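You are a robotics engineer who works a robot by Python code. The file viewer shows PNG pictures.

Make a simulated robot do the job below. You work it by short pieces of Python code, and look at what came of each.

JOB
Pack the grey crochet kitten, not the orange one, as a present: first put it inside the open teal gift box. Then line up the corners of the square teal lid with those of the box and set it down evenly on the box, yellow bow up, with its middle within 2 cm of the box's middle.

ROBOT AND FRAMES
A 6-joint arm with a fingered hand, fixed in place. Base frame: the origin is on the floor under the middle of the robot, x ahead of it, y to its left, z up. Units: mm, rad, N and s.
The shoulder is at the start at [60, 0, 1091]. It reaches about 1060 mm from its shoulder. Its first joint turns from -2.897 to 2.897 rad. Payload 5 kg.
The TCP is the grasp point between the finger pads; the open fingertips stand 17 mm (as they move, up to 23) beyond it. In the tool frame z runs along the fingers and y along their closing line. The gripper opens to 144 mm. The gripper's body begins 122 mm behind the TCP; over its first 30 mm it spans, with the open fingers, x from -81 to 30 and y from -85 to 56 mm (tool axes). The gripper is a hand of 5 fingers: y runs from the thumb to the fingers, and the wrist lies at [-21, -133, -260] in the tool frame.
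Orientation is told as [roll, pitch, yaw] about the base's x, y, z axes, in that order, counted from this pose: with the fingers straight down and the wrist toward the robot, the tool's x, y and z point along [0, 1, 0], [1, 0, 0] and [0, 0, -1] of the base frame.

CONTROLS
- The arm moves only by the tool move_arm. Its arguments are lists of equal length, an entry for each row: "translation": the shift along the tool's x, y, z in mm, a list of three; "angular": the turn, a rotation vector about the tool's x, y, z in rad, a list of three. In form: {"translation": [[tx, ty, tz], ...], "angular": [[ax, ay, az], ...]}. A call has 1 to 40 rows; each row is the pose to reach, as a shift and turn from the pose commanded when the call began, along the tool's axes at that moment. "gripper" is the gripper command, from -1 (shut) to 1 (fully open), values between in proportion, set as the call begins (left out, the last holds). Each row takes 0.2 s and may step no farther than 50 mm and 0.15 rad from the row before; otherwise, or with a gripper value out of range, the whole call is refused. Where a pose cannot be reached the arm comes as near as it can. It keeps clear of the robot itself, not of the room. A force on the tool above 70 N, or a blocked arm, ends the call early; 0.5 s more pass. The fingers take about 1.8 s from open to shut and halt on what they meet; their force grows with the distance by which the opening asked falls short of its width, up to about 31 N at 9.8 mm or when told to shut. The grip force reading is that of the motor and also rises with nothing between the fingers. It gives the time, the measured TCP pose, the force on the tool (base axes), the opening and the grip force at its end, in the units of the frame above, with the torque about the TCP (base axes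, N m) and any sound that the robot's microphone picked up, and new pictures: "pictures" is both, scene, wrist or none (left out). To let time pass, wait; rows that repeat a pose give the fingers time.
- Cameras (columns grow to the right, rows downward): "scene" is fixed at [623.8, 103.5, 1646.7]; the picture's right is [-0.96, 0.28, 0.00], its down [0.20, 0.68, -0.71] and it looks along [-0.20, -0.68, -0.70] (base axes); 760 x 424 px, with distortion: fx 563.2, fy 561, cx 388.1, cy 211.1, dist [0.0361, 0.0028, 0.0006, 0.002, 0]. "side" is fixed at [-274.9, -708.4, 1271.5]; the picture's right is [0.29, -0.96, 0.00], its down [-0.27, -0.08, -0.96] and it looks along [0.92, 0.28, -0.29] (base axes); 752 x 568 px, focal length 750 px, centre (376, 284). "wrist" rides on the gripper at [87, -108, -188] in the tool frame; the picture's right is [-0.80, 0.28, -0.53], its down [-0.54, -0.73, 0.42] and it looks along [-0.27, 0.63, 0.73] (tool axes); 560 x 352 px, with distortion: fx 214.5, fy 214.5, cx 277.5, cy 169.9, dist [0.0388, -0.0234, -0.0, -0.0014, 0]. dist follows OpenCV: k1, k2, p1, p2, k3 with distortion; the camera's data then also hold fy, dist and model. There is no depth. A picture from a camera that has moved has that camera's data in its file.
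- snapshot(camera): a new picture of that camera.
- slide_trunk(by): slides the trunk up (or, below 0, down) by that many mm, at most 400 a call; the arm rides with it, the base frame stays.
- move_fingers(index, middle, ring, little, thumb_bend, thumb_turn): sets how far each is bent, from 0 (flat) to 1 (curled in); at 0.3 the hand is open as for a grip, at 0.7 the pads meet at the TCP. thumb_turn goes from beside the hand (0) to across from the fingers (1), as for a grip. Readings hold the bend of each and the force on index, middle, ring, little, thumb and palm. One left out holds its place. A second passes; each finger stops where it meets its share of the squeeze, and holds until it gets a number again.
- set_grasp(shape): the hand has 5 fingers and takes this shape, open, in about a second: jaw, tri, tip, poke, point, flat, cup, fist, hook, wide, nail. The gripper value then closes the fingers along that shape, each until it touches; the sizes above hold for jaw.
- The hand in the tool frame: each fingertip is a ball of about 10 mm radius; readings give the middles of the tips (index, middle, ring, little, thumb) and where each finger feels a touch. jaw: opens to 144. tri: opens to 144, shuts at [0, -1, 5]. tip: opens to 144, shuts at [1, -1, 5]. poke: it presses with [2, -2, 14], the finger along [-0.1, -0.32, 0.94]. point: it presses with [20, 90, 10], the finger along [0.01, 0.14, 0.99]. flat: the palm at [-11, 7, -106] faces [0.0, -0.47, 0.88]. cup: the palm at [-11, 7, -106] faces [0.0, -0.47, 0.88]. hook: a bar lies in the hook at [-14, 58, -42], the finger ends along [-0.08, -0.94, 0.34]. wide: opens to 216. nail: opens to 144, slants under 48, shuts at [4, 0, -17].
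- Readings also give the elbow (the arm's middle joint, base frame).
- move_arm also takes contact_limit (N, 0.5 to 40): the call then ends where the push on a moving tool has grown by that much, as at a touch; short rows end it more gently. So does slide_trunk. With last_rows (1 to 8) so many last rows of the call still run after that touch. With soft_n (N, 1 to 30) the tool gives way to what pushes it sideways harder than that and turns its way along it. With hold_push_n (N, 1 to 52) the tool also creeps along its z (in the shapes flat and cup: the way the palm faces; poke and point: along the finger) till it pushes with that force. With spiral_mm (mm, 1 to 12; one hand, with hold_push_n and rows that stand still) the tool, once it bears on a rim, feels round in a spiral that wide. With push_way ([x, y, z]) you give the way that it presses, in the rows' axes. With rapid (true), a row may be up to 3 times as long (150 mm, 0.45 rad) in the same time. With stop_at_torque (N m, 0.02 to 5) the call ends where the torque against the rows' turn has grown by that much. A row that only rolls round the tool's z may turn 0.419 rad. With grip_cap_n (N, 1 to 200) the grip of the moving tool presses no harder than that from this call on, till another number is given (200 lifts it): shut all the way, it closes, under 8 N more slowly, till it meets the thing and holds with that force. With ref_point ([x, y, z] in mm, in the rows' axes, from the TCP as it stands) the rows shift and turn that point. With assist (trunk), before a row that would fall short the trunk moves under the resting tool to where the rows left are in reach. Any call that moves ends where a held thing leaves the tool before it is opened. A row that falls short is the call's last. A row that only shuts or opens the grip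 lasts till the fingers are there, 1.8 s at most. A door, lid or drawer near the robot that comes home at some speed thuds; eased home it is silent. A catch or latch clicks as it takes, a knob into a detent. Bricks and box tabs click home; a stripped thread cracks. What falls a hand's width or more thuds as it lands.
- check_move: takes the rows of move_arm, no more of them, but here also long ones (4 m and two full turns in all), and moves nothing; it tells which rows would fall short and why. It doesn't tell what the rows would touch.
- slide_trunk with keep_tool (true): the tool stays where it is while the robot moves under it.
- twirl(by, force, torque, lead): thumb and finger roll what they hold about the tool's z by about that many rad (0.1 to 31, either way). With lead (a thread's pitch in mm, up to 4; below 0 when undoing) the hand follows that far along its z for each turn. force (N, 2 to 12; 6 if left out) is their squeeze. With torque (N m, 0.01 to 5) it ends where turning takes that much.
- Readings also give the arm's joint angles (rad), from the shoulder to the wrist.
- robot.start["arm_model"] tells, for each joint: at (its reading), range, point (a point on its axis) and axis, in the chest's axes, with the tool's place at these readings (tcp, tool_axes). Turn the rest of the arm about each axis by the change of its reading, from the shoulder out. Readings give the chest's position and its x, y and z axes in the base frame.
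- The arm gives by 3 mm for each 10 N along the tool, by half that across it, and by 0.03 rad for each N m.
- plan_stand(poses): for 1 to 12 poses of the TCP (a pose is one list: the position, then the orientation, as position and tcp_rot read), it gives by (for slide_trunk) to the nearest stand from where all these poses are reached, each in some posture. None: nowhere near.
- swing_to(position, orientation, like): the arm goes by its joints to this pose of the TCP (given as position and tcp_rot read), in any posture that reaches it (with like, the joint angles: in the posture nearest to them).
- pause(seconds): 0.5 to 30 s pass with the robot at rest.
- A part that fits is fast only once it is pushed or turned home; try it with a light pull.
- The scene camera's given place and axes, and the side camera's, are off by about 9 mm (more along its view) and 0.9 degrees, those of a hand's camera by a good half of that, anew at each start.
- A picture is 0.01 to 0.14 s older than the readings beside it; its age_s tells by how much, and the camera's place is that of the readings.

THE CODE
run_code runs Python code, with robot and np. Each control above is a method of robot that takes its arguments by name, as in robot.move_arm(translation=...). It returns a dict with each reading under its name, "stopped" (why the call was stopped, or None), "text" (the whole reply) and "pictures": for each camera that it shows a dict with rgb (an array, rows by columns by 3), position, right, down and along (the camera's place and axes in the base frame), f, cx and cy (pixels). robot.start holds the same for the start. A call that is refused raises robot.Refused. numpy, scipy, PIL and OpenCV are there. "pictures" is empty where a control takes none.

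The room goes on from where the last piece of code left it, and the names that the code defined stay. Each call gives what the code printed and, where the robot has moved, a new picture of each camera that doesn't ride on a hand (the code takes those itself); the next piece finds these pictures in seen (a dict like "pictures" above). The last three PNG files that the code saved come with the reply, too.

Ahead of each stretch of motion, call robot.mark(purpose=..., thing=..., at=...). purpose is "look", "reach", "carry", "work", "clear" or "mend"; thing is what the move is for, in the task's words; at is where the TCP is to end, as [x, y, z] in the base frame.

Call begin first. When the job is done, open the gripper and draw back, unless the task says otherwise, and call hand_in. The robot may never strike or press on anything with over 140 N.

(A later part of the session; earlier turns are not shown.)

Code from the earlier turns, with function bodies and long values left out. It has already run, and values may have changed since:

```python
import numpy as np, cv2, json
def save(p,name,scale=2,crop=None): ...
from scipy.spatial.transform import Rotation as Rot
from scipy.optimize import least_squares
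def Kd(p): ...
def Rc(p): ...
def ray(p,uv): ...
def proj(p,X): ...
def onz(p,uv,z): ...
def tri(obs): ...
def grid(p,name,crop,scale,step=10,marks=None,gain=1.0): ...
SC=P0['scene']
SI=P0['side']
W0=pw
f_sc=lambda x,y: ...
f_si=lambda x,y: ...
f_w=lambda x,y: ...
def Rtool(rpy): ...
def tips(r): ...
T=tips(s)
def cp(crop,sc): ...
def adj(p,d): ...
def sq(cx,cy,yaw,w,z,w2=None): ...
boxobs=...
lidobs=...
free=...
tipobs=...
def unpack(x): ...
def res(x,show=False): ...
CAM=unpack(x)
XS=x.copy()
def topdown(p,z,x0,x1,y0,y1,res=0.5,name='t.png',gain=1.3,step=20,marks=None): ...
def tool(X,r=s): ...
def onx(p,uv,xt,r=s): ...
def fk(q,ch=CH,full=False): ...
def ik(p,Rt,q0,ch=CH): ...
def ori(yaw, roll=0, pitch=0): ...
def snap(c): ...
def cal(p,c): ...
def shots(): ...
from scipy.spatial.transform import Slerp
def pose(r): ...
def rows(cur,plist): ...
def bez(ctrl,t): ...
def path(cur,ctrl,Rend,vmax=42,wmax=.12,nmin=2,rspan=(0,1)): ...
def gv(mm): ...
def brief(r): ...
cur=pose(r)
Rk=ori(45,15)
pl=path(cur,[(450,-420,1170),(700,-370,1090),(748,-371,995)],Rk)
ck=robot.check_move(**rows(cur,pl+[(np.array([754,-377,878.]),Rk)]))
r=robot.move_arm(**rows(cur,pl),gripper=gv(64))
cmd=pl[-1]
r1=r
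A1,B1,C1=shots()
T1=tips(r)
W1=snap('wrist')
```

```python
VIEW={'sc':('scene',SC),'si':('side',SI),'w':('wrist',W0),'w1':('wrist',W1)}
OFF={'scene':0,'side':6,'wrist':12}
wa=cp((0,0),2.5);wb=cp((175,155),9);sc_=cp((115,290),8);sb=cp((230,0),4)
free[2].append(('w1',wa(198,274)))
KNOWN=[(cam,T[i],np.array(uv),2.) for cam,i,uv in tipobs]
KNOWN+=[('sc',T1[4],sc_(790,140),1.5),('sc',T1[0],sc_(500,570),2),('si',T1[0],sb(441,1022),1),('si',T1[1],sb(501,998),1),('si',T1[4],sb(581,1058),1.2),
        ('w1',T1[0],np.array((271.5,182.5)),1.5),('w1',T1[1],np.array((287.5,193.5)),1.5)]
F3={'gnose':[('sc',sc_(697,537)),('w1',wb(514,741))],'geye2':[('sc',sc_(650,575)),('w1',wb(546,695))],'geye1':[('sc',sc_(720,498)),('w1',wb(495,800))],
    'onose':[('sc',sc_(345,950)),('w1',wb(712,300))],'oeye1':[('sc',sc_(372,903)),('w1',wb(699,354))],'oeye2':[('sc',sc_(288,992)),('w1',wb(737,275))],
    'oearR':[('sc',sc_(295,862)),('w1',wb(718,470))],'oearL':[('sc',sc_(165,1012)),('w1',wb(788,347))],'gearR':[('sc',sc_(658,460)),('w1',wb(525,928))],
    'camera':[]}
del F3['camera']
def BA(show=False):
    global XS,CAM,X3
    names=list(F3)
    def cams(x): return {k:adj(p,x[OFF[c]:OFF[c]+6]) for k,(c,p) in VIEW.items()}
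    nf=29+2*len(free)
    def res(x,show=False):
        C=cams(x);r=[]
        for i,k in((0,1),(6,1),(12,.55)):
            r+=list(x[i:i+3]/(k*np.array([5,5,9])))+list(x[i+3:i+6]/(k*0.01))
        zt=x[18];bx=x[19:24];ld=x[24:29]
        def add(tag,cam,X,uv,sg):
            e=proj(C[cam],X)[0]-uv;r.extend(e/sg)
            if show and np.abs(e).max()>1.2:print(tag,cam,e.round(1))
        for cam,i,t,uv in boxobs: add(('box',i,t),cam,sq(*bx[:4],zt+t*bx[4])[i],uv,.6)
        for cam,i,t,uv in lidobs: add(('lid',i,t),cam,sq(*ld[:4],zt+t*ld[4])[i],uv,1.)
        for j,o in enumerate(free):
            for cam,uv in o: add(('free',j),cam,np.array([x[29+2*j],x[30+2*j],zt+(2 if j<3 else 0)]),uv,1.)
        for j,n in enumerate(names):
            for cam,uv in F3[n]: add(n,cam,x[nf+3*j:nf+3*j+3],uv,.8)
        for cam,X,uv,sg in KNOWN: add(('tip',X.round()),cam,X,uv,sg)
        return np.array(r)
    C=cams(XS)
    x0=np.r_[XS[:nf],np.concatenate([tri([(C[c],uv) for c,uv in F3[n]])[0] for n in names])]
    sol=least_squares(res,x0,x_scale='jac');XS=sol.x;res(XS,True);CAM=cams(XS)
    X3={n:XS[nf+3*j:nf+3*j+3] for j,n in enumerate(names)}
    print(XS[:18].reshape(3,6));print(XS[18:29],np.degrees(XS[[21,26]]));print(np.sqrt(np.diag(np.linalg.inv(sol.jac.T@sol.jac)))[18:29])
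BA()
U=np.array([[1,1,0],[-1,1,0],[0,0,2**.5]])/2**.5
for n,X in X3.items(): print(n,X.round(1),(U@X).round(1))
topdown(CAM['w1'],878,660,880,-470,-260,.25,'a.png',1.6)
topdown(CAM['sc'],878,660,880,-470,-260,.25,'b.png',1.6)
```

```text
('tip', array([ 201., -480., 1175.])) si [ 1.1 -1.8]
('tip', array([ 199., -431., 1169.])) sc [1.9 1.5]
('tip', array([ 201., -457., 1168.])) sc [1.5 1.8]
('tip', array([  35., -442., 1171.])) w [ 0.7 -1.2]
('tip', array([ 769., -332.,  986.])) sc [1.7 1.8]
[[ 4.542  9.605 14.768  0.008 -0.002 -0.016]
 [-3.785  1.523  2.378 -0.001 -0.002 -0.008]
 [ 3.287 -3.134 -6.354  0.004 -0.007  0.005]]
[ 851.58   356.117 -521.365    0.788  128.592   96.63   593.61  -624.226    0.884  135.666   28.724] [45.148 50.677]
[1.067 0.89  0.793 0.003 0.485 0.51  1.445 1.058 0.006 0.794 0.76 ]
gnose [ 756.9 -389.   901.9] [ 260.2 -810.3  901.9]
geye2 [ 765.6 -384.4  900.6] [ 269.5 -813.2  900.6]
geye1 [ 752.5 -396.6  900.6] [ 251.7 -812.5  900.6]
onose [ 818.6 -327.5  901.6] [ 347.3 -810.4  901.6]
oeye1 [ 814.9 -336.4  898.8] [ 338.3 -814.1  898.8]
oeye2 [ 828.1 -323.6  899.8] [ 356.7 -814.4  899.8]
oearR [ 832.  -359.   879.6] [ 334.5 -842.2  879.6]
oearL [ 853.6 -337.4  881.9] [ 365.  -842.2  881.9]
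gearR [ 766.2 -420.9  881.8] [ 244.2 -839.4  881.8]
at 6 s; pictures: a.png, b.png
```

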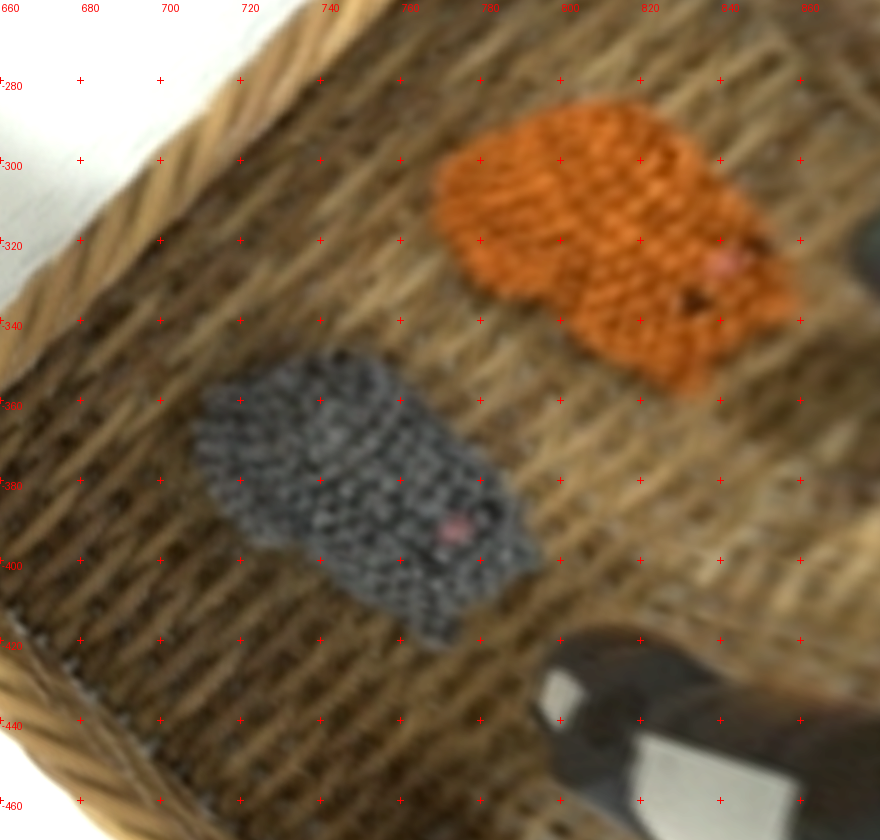

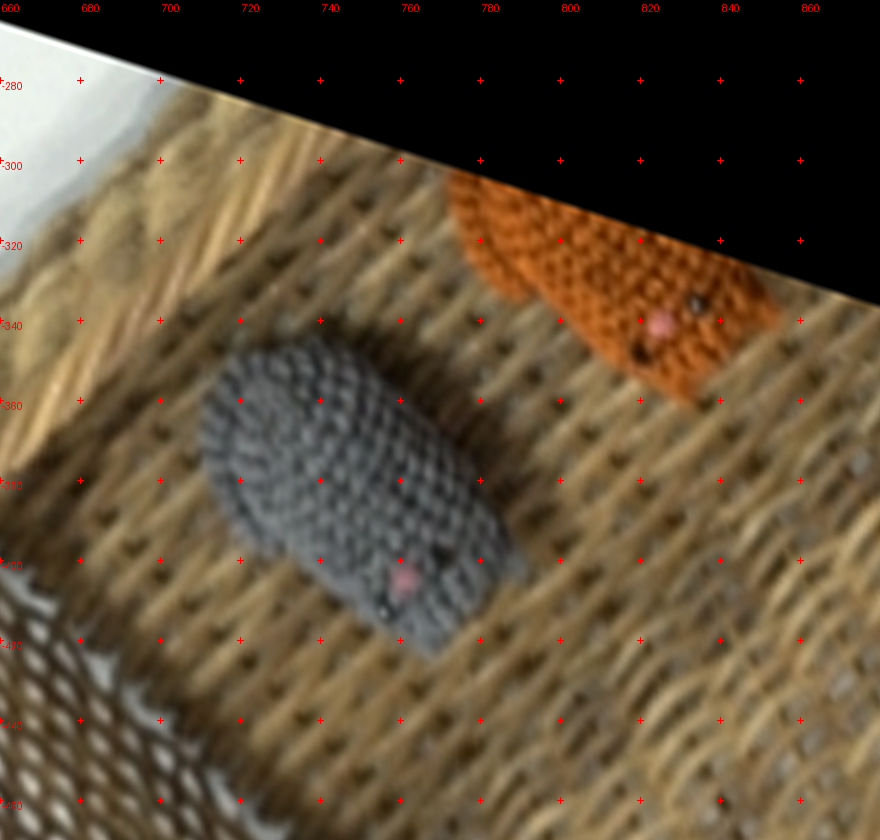

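```python
sa=cp((60,130),4);wc=cp((130,40),4)
cs,ci,cw1=CAM['sc'],CAM['si'],CAM['w1']
for n,o in [('idx PIP',[(cs,sa(420,915)),(ci,sb(376,890)),(cw1,wc(672,440))]),('idx DIP',[(cs,sa(452,948)),(ci,sb(412,970)),(cw1,wc(610,515))]),
 ('mid PIP',[(cs,sa(305,912)),(ci,sb(440,865))]),('mid DIP',[(cs,sa(355,930)),(ci,sb(470,950))]),('idx MCP',[(cs,sa(440,775)),(ci,sb(365,745))]),
 ('th IP',[(ci,sb(572,992)),(cw1,wc(540,900))]),('th MCP',[(ci,sb(540,865)),(cw1,wc(700,880))]),('lit MCP',[(cs,sa(232,575)),(ci,sb(575,665))])]:
    X,e=tri(o);print(n,tool(X,r1).round(0),e)
print(onx(cw1,wc(540,900),2,r1).round(),onx(cw1,wc(700,890),6,r1).round(), onx(cw1,wc(610,515),14,r1).round(),onx(cw1,wc(672,440),14,r1).round())
```

```text
idx PIP [ 16.  61. -47.] [array([1.4, 1.2]), array([ 0.6, -0. ]), array([1.5, 0.1])]
idx DIP [ 15.  55. -14.] [array([-1. , -1.4]), array([-0.3,  0.5]), array([-0.7, -0.8])]
mid PIP [-15.  76. -42.] [array([-0.5, -0.6]), array([-0.5,  0.4])]
mid DIP [-13.  64.  -9.] [array([-0.8, -1. ]), array([-0.8,  0.6])]
idx MCP [  12.   44. -107.] [array([0.3, 0.4]), array([ 0.3, -0.2])]
th IP [  2. -56. -25.] [array([-0.5,  0.4]), array([0.9, 0.6])]
th MCP [ -0. -55. -73.] [array([ 0.4, -0.4]), array([-1. , -0.5])]
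lit MCP [ -73.   30. -111.] [array([0.7, 1.2]), array([ 0.7, -0.8])]
[  2. -55. -23.] [  6. -61. -83.] [ 14.  55. -14.] [ 14.  70. -38.]
at 6 s; pictures: none, as the robot has not moved
```

```python
for uv in [(300,730),(400,775),(520,815),(640,860),(310,620),(450,440),(560,295),(720,760),(700,850)]: print('rim',(U@onz(cw1,wa(*uv),946)).round())
def hand(o):
    t=(o-62)/81.
    L=lambda a,b:np.array(a,float)+(np.array(b,float)-np.array(a,float))*t
    h=10+o/2
    ch=[[((13.5,h,5),10),(L((15,55,-14),(14,78,-17)),11.5),(L((16,63,-45),(15,70,-50)),13),((14,44,-107),15)],
        [((-13,h,5),10),(L((-13,63,-10),(-12,96,-17)),11.5),(L((-15,76,-42),(-13,92,-56)),13),((-14,50,-110),15)],
        [((0,-h,4),10.5),(L((2,-56,-25),(3,-76,-26)),13),((3,-56,-73),15),((8,-58,-105),21),((8,-60,-140),22)],
        [((-36,-10,-77),10),((-38,8,-50),11.5),((-42,42,-50),13),((-42,45,-110),14)],
        [((-51,-12,-84),10),((-58,3,-57),11.5),((-67,33,-60),13),((-70,30,-111),14)]]
    S=[]
    for c_ in ch:
        for (a_,ra),(b_,rb) in zip(c_[:-1],c_[1:]):
            for f in np.linspace(0,1,6): S.append(np.r_[np.array(a_)*(1-f)+np.array(b_)*f,(ra*(1-f)+rb*f)-(1.5 if 0<f<1 else 0)])
    # joint drums: wider corners
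    for c_ in ch[:3]:
        for a_,ra in c_[1:3]:
            for dx in(-4,4): S.append(np.r_[np.array(a_)+[dx,0,0],ra-.5])
    return np.array(S)
def segd(P,a,b):
    a=np.array(a,float);b=np.array(b,float);t=np.clip((P-a)@(b-a)/((b-a)@(b-a)),0,1);return np.linalg.norm(P-a-t[:,None]*(b-a),axis=1)
def kitclear(puv,R,o):
    H=hand(o);P=(H[:,:3]@R.T)@U.T+puv;rr=H[:,3]
    return dict(orange=min((segd(P,(348.5,-785,880),(349,-815,880))-rr-23).min(),(segd(P,(325,-765,875),(325,-790,875))-rr-8).min()),
      grey=min((segd(P,(260.5,-783,880),(260.5,-813,880))-rr-23).min(),(segd(P,(237,-762,875),(237,-786,875))-rr-8).min()),
      rimend=(segd(P,(165,-700,946),(165,-900,946))-rr-8).min(),rimback=(segd(P,(165,-900,946),(450,-900,946))-rr-8).min(),rimfront=(segd(P,(165,-712,946),(450,-712,946))-rr-8).min(),floor=(P[:,2]-rr).min()-858)
for pit in(0,-6,-12):
  for o in(54,58):
    for z in(886,890):
      print(pit,o,z,{k:round(v,1) for k,v in kitclear(np.array([259,-801,z]),ori(45,15,pit),o).items()})
def boxclear(P,rr,half=64.3,top=948.2):
    # P relative to the box centre in box axes; thin walls 2 mm
    m=np.maximum(np.abs(P[:,0]),np.abs(P[:,1]));dh=np.maximum(np.abs(m-(half-1))-1,0)
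    return (np.hypot(dh,np.maximum(P[:,2]-top,0))-rr)
from scipy.optimize import differential_evolution
Hs=np.r_[hand(56),hand(45)]
KS=np.array([[x_,0,6,23] for x_ in(-14,0,18)]+[[-32,15,15,6],[-32,-15,15,6],[25,-23,5,9],[38,-15,2,9]],float)
def ev(v,cl=4):
    R=ori(v[3],v[4],v[5]);al=np.r_[Hs,KS];P=al[:,:3]@R.T+v[:3]
    c_=boxclear(P,al[:,3]).min();low=(P[len(Hs):,2]-KS[:,3]).min()
    return low,c_
for lim in(15,30,45):
    f=lambda v:(lambda l,c_:l+20*max(0,4-c_))(*ev(v))
    o=differential_evolution(f,[(-30,30),(-30,30),(880,980),(-45,45),(-lim,lim),(-lim,lim)],seed=1,maxiter=150,tol=1e-4,polish=False)
    print(lim,o.x.round(1),ev(o.x))
```

```text
rim [ 161. -714.  946.]
rim [ 160. -750.  946.]
rim [ 162. -800.  946.]
rim [ 163. -867.  946.]
rim [ 188. -697.  946.]
rim [ 265. -697.  946.]
rim [ 369. -697.  946.]
rim [ 213. -904.  946.]
rim [ 174. -904.  946.]
0 54 886 {'orange': np.float64(0.8), 'grey': np.float64(2.6), 'rimend': np.float64(16.2), 'rimback': np.float64(31.1), 'rimfront': np.float64(34.9), 'floor': np.float64(9.7)}
0 54 890 {'orange': np.float64(2.9), 'grey': np.float64(2.5), 'rimend': np.float64(17.4), 'rimback': np.float64(32.4), 'rimfront': np.float64(36.1), 'floor': np.float64(13.7)}
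0 58 886 {'orange': np.float64(-0.5), 'grey': np.float64(4.6), 'rimend': np.float64(16.2), 'rimback': np.float64(31.1), 'rimfront': np.float64(34.9), 'floor': np.float64(9.7)}
0 58 890 {'orange': np.float64(1.8), 'grey': np.float64(4.5), 'rimend': np.float64(17.4), 'rimback': np.float64(32.4), 'rimfront': np.float64(36.2), 'floor': np.float64(13.7)}
-6 54 886 {'orange': np.float64(5.1), 'grey': np.float64(2.8), 'rimend': np.float64(7.9), 'rimback': np.float64(32.8), 'rimfront': np.float64(35.2), 'floor': np.float64(9.9)}
-6 54 890 {'orange': np.float64(7.6), 'grey': np.float64(3.2), 'rimend': np.float64(8.6), 'rimback': np.float64(34.3), 'rimfront': np.float64(36.0), 'floor': np.float64(13.9)}
-6 58 886 {'orange': np.float64(4.2), 'grey': np.float64(4.8), 'rimend': np.float64(7.9), 'rimback': np.float64(32.8), 'rimfront': np.float64(35.2), 'floor': np.float64(9.7)}
-6 58 890 {'orange': np.float64(6.8), 'grey': np.float64(5.2), 'rimend': np.float64(8.6), 'rimback': np.float64(34.3), 'rimfront': np.float64(36.0), 'floor': np.float64(13.7)}
-12 54 886 {'orange': np.float64(10.3), 'grey': np.float64(3.1), 'rimend': np.float64(-1.7), 'rimback': np.float64(34.3), 'rimfront': np.float64(34.2), 'floor': np.float64(6.3)}
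-12 54 890 {'orange': np.float64(13.0), 'grey': np.float64(3.4), 'rimend': np.float64(0.1), 'rimback': np.float64(35.9), 'rimfront': np.float64(34.9), 'floor': np.float64(10.3)}
-12 58 886 {'orange': np.float64(9.6), 'grey': np.float64(5.1), 'rimend': np.float64(-1.7), 'rimback': np.float64(34.3), 'rimfront': np.float64(34.2), 'floor': np.float64(5.9)}
-12 58 890 {'orange': np.float64(12.4), 'grey': np.float64(5.3), 'rimend': np.float64(0.1), 'rimback': np.float64(35.9), 'rimfront': np.float64(34.8), 'floor': np.float64(9.9)}
15 [  4.3  -4.3 929.9  45.   14.9 -15. ] (np.float64(896.6670835970704), np.float64(4.023229909573907))
30 [ 13.1   3.9 925.4 -38.8 -15.  -23.5] (np.float64(892.0647527359338), np.float64(4.002555108278601))
45 [ 11.8   3.3 925.2 -38.9 -12.2 -22.8] (np.float64(893.2527419132657), np.float64(3.9930605989481958))
at 6 s; pictures: none, as the robot has not moved
```

```python
Rk2=ori(45,15,-5);pk=U.T@np.array([259.5,-801,887]);print(pk)
pl=path(cmd,[pk+[0,0,60],pk],Rk2,vmax=24,rspan=(0,.5))
print(len(pl),[min(kitclear(U@p,R,57).values()).round(1) for p,R in pl])
robot.mark(purpose='reach',thing='grey crochet kitten',at=[float(v) for v in pk.round()])
r=robot.move_arm(**rows(cmd,pl),gripper=gv(58));brief(r);cmd=pl[-1]
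A,B,Cw=shots();T2=tips(r)
grid(Cw,'a.png',(170,110,370,320),5,marks=proj(Cw,T2),gain=1.5)
grid(A,'b.png',(100,270,300,424),6,marks=proj(A,T2),gain=1.5)
```

```text
[ 749.887 -382.898  887.   ]
6 [np.float64(53.2), np.float64(36.3), np.float64(20.9), np.float64(16.0), np.float64(6.3), np.float64(3.8)]
stopped None
time 7.8
position [749.4, -382.8, 885.0]
tcp_rot [-0.258, -0.083, 0.809]
force [0.3, -0.3, -0.5]
wrist_torque [0.02, 0.01, 0.0]
opening 58.2
grasp_force 0.0
finger forces [0.0, 0.1, 0.0, 0.0, 0.0, 0.0]
fingertips [[12.3, 39.2, 6.3], [-13.3, 39.6, 4.9], [-34.5, -10.1, -77.8], [-50.9, -12.1, -88.5], [-0.2, -39.9, 4.0]]
joint angles [0.698, 1.007, 0.0, 0.939, 0.499, 1.239, -2.313]
chest position [1.9, -0.9, 1091.1]
>> joints allow a turn about the tool's z of: [1.047, -0.349]
at 8 s; pictures: scene, side, a.png, b.png
```

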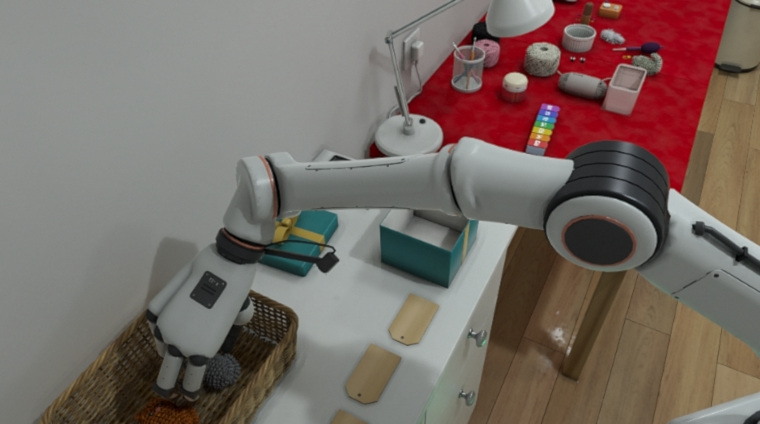

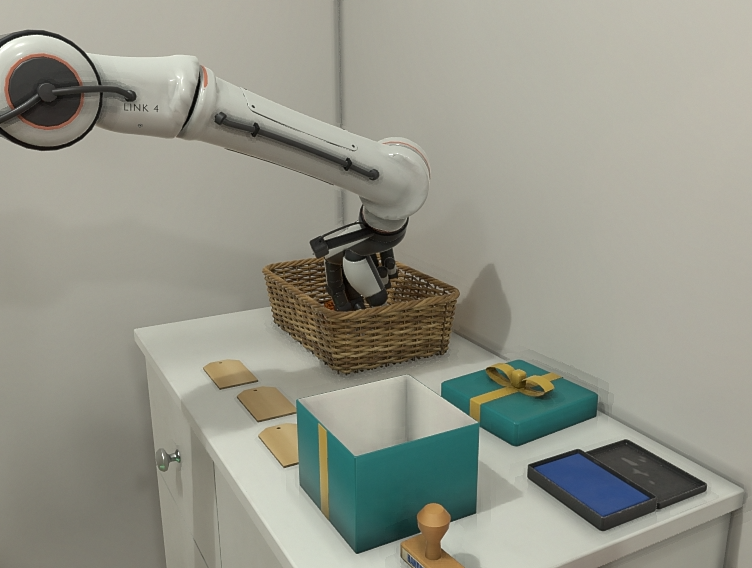

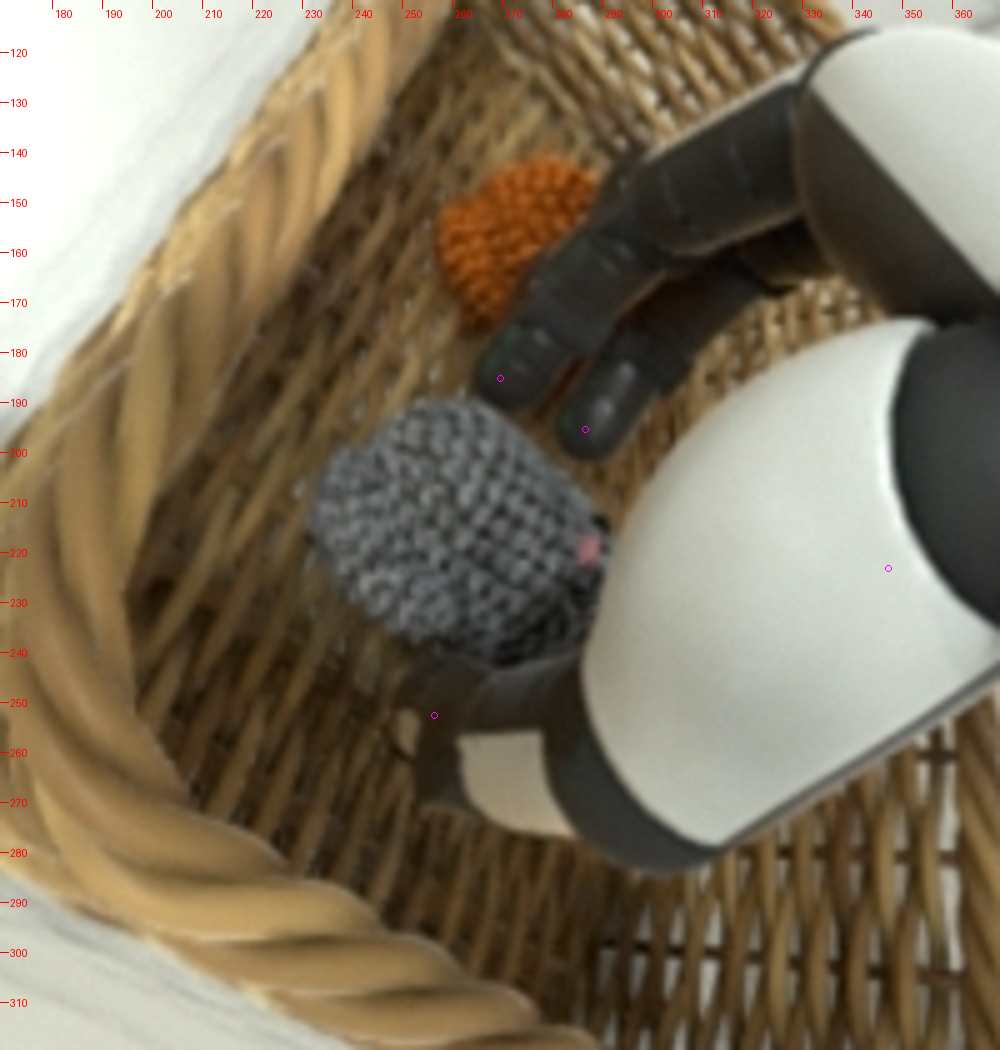

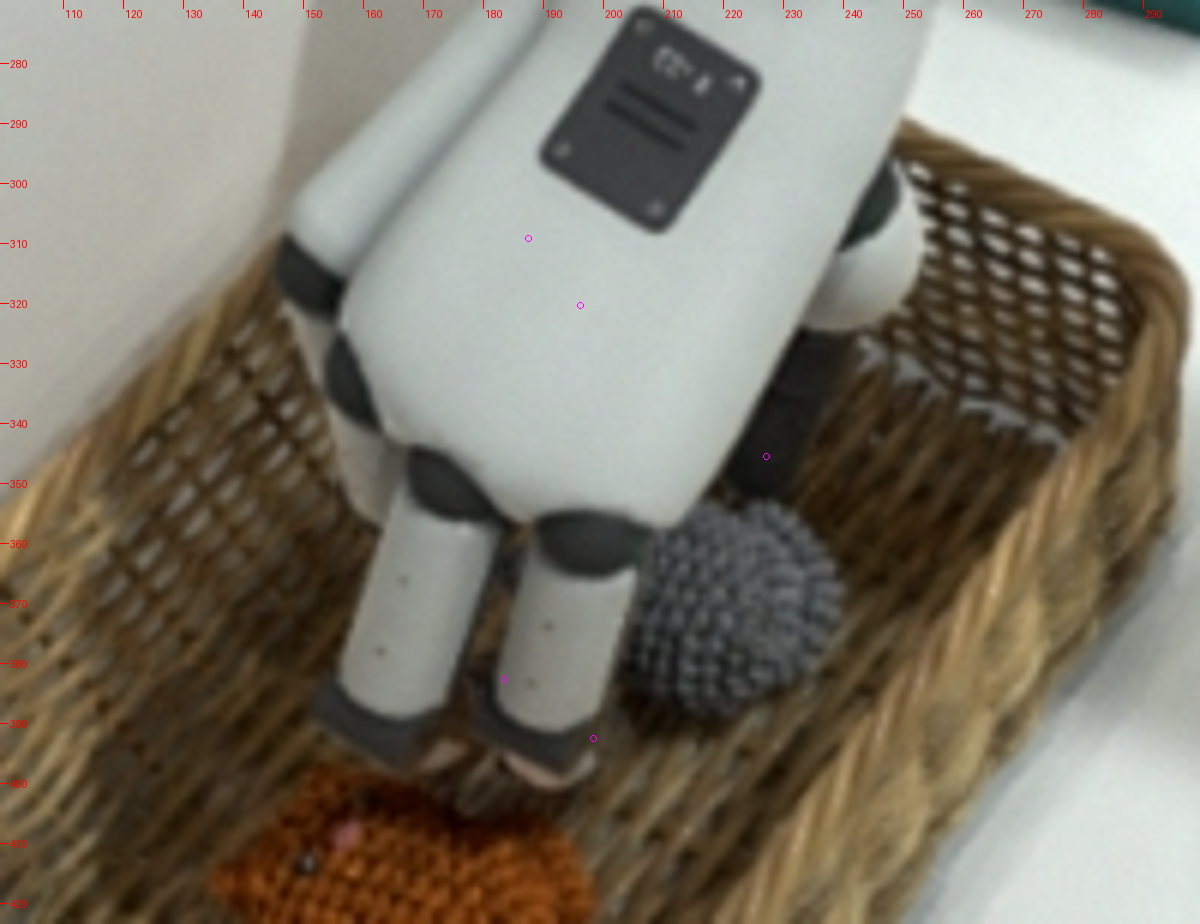

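```python
r=robot.move_arm(translation=[[0,0,0]],angular=[[0,0,0]],gripper=-1,grip_cap_n=10);brief(r)
A,B,Cw=shots();T2=tips(r)
grid(Cw,'a.png',(170,110,370,320),5,marks=proj(Cw,T2),gain=1.5)
```

```text
stopped None
time 9.1
position [749.9, -382.2, 886.2]
tcp_rot [-0.26, -0.083, 0.809]
force [0.8, 0.2, 0.9]
wrist_torque [0.03, -0.01, -0.01]
opening 27.3
grasp_force 0.1
finger forces [0.1, 0.0, 0.1, 0.1, 0.0, 0.0]
fingertips [[12.2, 25.1, 6.3], [-13.4, 24.2, 6.5], [-34.5, -10.1, -77.8], [-50.9, -12.1, -88.5], [0.3, -29.0, 5.1]]
joint angles [0.698, 1.005, 0.0, 0.939, 0.499, 1.239, -2.313]
chest position [1.9, -0.9, 1091.1]
>> mean force: [-0.16, 0.07, 0.4]
>> joints allow a turn about the tool's z of: [1.047, -0.349]
at 9 s; pictures: scene, side, a.png
```

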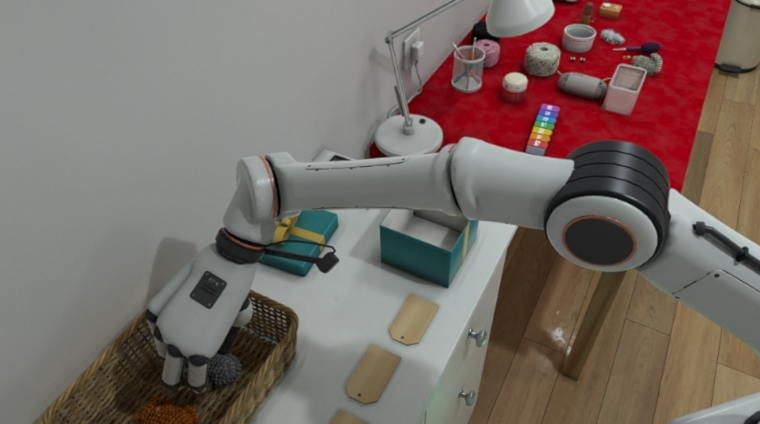

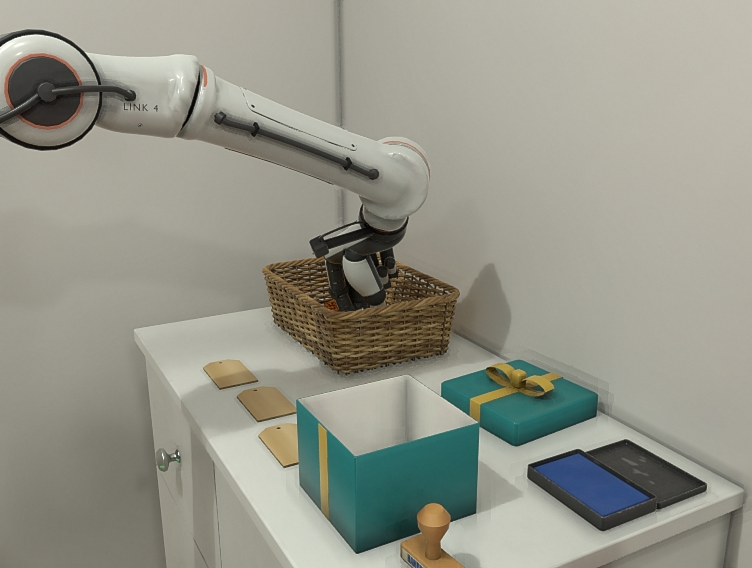

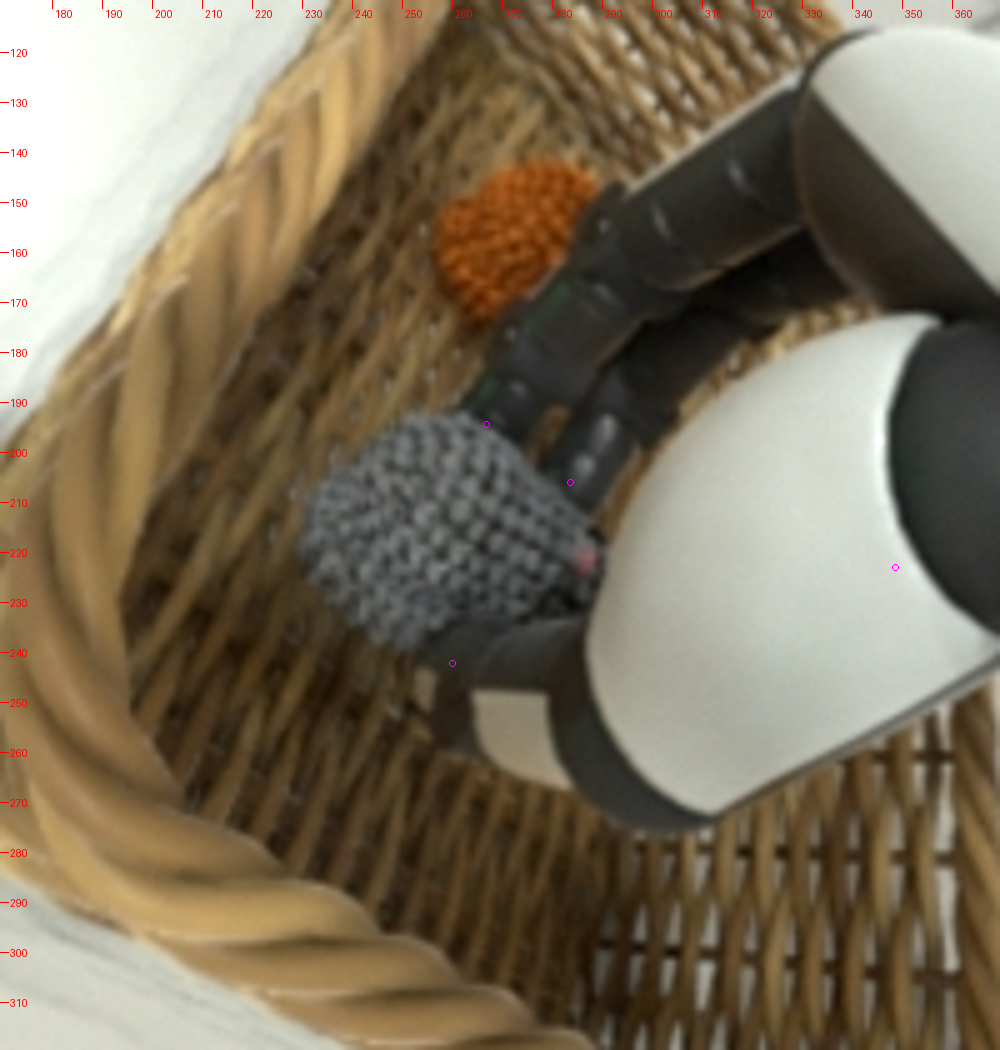

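```python
r=robot.pause(seconds=.5);brief(r)
A,B,Cw=shots();T2=tips(r)
grid(Cw,'a.png',(210,150,330,280),8,marks=proj(Cw,T2),gain=1.7)
grid(A,'b.png',(140,310,270,424),8,marks=proj(A,T2),gain=1.7)
```

```text
stopped None
time 9.8
position [749.8, -382.4, 886.0]
tcp_rot [-0.26, -0.081, 0.81]
force [0.1, -0.7, 0.1]
wrist_torque [-0.02, -0.02, -0.01]
opening 27.8
grasp_force 9.7
finger forces [0.0, 0.0, 0.0, 0.1, 0.0, 0.1]
fingertips [[11.7, 22.0, 6.7], [-12.1, 19.0, 6.2], [-34.8, -9.7, -80.8], [-51.6, -10.8, -89.3], [-0.5, -28.6, 4.0]]
joint angles [0.698, 1.005, 0.0, 0.939, 0.499, 1.237, -2.314]
chest position [1.9, -1.0, 1091.0]
>> mean force: [0.44, 0.13, 0.76]
at 10 s; pictures: scene, side, a.png, b.png
```

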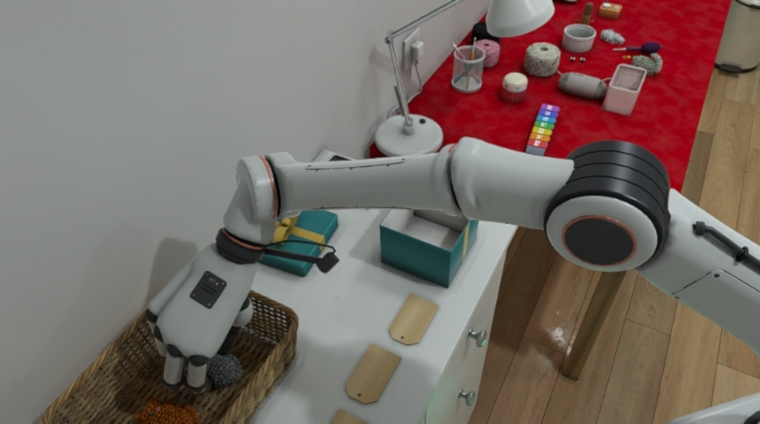

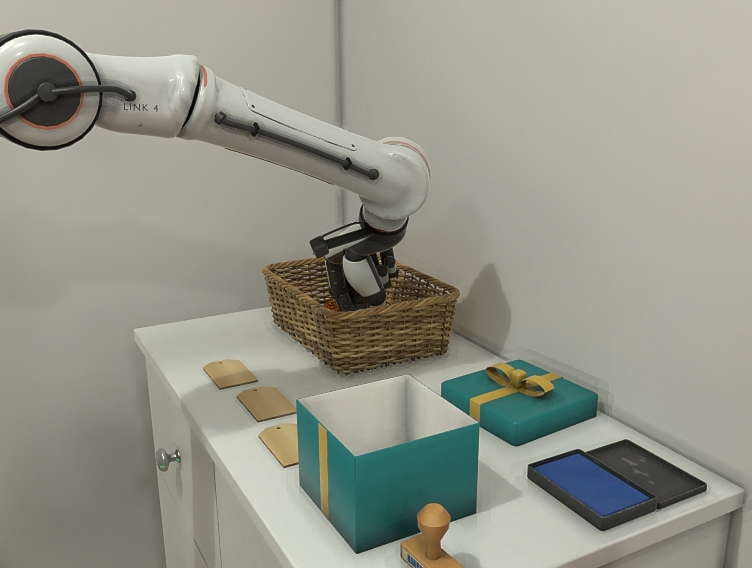

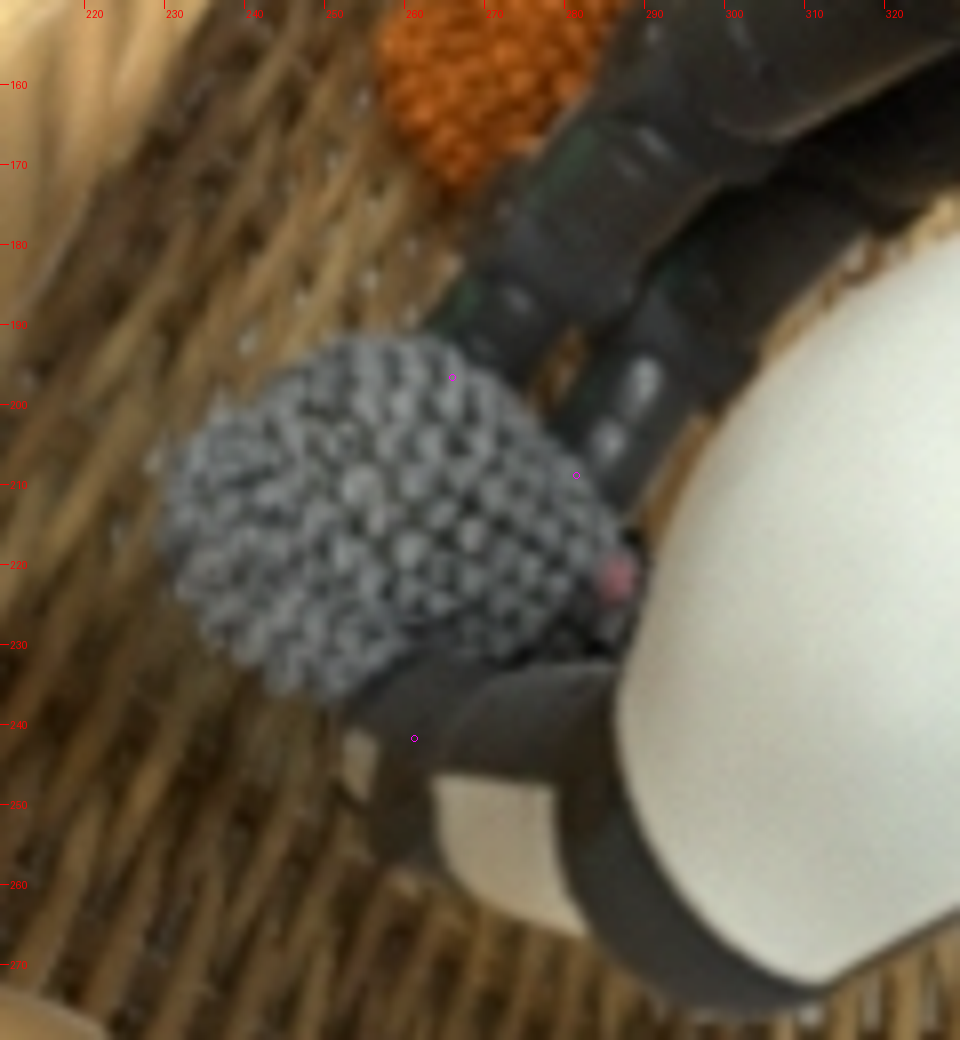

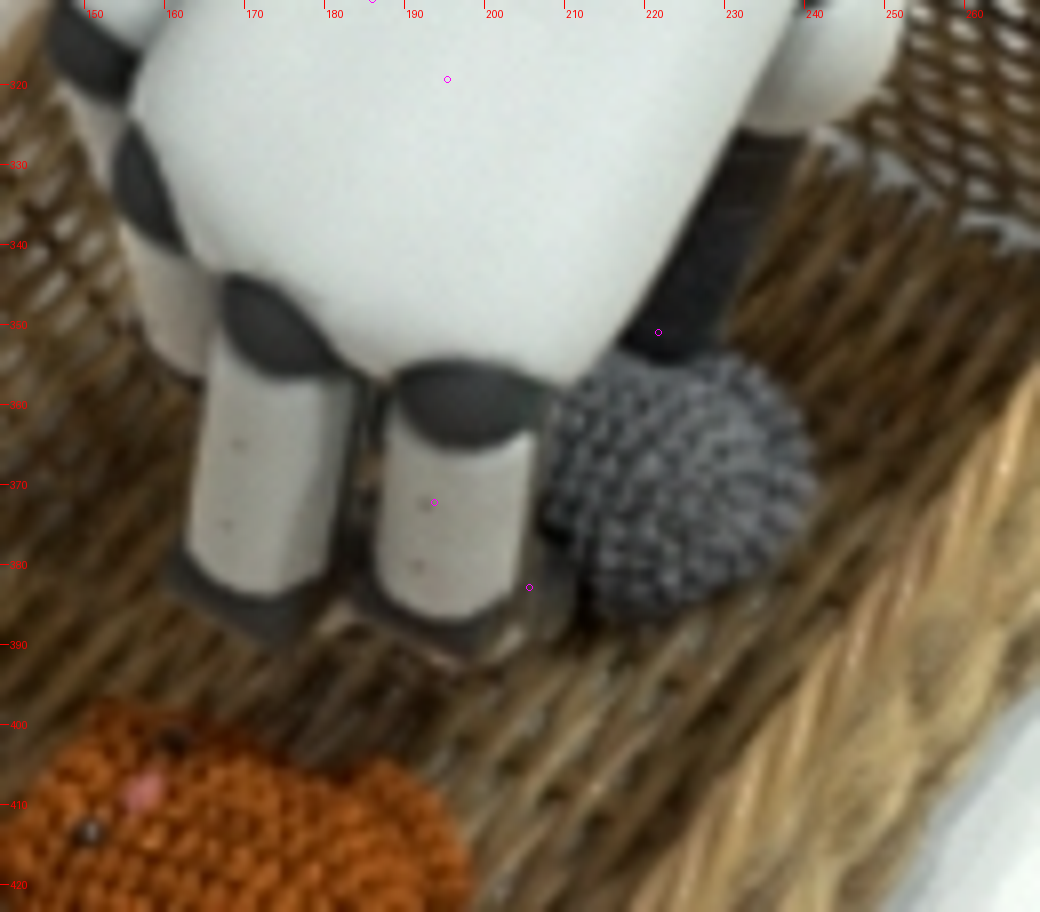

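```python
Hs=np.r_[hand(51),hand(30)]
KS=np.array([[x_,-2,6,22] for x_ in(-14,0,18)]+[[-36,12,15,6],[-36,-15,15,6],[25,-23,5,9],[38,-15,2,9]],float)
for bnd in [((-60,-30),(-10,20),(-12,12)),((-60,-30),(-20,30),(-25,25)),((-60,-30),(0,30),(-25,25)),((-20,20),(-20,30),(-25,25))]:
    f=lambda v:(lambda l,c_:l+20*max(0,4-c_))(*ev(v))
    o=differential_evolution(f,[(-30,30),(-30,30),(880,980),*bnd],seed=1,maxiter=200,tol=1e-5,polish=False)
    v=o.x;Rb=ori(v[3]+45,v[4],v[5]);pb=np.r_[XS[19:21],0]+U.T@v[:3]
    print(o.x.round(1),np.round(ev(o.x),1),ik(pb,Rb,r['joint angles'])[0].round(2))
```

```text
[-10.4   3.2 927.7 -41.6  12.2   2.3] [896.1   4. ] [ 1.26  0.39  0.    1.81  0.6   0.88 -2.18]
[ 14.1   5.1 923.1 -39.3 -19.  -21.7] [887.   4.] [ 1.42  0.76  0.    1.47  0.59  1.63 -2.33]
[ -2.9 -12.3 925.4 -44.2  17.7 -22.3] [891.9   4. ] [ 1.41  0.48  0.    1.92  1.1   1.16 -2.94]
[ -9.8 -10.5 942.6 -20.   22.5   2.4] [908.2   4. ] [ 1.28  0.41  0.    1.77  0.61  1.05 -2.68]
at 10 s; pictures: none, as the robot has not moved
```

```python
Rb=ori(45-42,12,0);pb=np.r_[XS[19:21],0]+U.T@np.array([-9.5,2,928]);print(pb)
ph=pb+[0,0,67]
p=cmd[0]
pl1=[(p+[0,0,d],cmd[1]) for d in(6,20,42)]
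cur=pl1[-1]
ctrl=[p+[0,0,170],p+[-60,0,200],ph+[60,20,70],ph]
# one arc, starting at speed
ts=np.linspace(0,1,600);C=np.array([bez([cur[0]]+ctrl,t) for t in ts]);L=np.r_[0,np.cumsum(np.linalg.norm(np.diff(C,axis=0),axis=1))]
steps=np.array([30,36]+[42]*9+[36,26,15,6.]);f=np.cumsum(steps)/steps.sum();print(L[-1],steps.sum())
sl=Slerp([0,1],Rot.from_matrix([cmd[1],Rb]))
pl=pl1+[(np.array([np.interp(a_*L[-1],L,C[:,j]) for j in range(3)]),sl(float(np.clip((a_-.12)/.85,0,1))).as_matrix()) for a_ in f]
for q,Q in pl: print((U@q).round(),round(min(v for k_,v in kitclear(U@q,Q,30).items() if k_.startswith('rim')),1))
print(robot.check_move(**rows(cmd,pl+[(pb,Rb)]))['text'])
```

```text
[ 347.985 -526.669  928.   ]
518.9105549038488 527.0
[ 260. -801.  893.] 11.4
[ 260. -801.  907.] 17.2
[ 260. -801.  929.] 23.5
[ 258. -800.  958.] 32.5
[ 252. -795.  993.] 54.1
[ 231. -782. 1026.] 66.2
[ 199. -765. 1045.] 75.8
[ 163. -747. 1055.] 87.8
[ 126. -730. 1059.] 89.1
[  88. -713. 1059.] 99.1
[  51. -696. 1056.] 116.9
[  13. -679. 1051.] 135.4
[ -24. -663. 1043.] 159.1
[ -61. -648. 1033.] 186.2
[ -91. -634. 1020.] 207.3
[-112. -625. 1008.] 221.3
[-123. -620.  999.] 228.4
[-126. -618.  995.] 230.7
every row is in reach
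fingertips at the last pose, as now bent (base frame): [[371.0, -515.0, 919.0], [368.0, -538.0, 924.0], [339.0, -544.0, 1014.0], [338.0, -559.0, 1026.0], [319.0, -529.0, 923.0]]
at 10 s; pictures: scene, side
```

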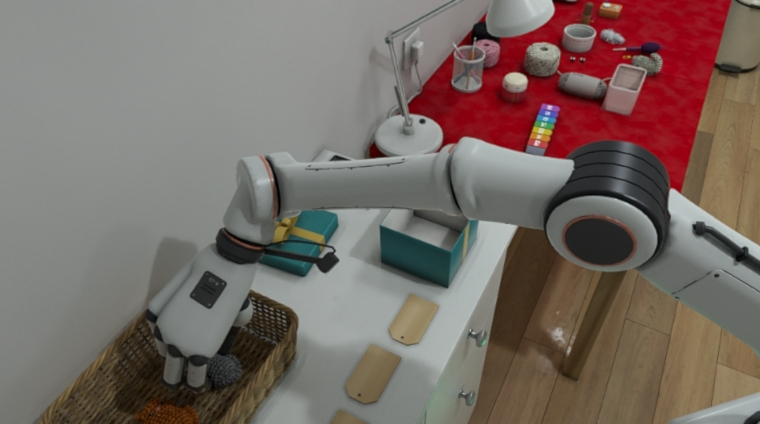

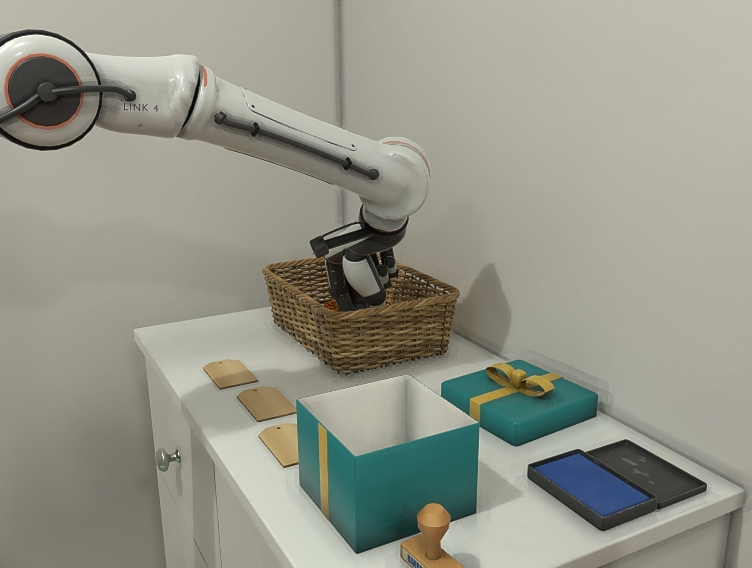

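```python
robot.mark(purpose='carry',thing='grey crochet kitten',at=[float(v) for v in pb.round()])
r=robot.move_arm(**rows(cmd,pl));brief(r);cmd=pl[-1];r3=r
S3,I3,W3=snap('scene'),snap('side'),snap('wrist')
A,B,Cw=cal(S3,'scene'),cal(I3,'side'),cal(W3,'wrist');T3=tips(r)
BX=np.array(sq(*XS[19:23],XS[18]+XS[23])+sq(*XS[19:23],XS[18]))
grid(Cw,'a.png',(130,90,400,352),4,marks=proj(Cw,np.r_[T3,BX]),gain=1.3)
grid(A,'b.png',(340,90,520,300),5,marks=proj(A,np.r_[T3,BX]),gain=1.3)
grid(B,'c.png',(270,200,510,480),4,marks=proj(B,np.r_[T3,BX]),gain=1.4)
```

```text
stopped None
time 14.6
position [348.6, -527.1, 994.1]
tcp_rot [-0.205, 0.003, 0.054]
force [0.0, 0.2, -0.6]
wrist_torque [-0.01, -0.03, -0.01]
opening 27.3
grasp_force 9.7
finger forces [0.0, 0.0, 0.0, 0.0, 0.0, 0.0]
fingertips [[11.7, 22.0, 6.7], [-12.1, 19.0, 6.2], [-35.6, -5.9, -93.0], [-53.4, -8.5, -100.5], [0.9, -27.0, 3.7]]
joint angles [1.274, 0.305, 0.0, 1.765, 0.515, 1.021, -2.131]
chest position [0.0, -1.6, 1091.2]
>> joints allow a turn about the tool's z of: [0.873, -1.047]
at 15 s; pictures: scene, side, a.png, b.png, c.png
```

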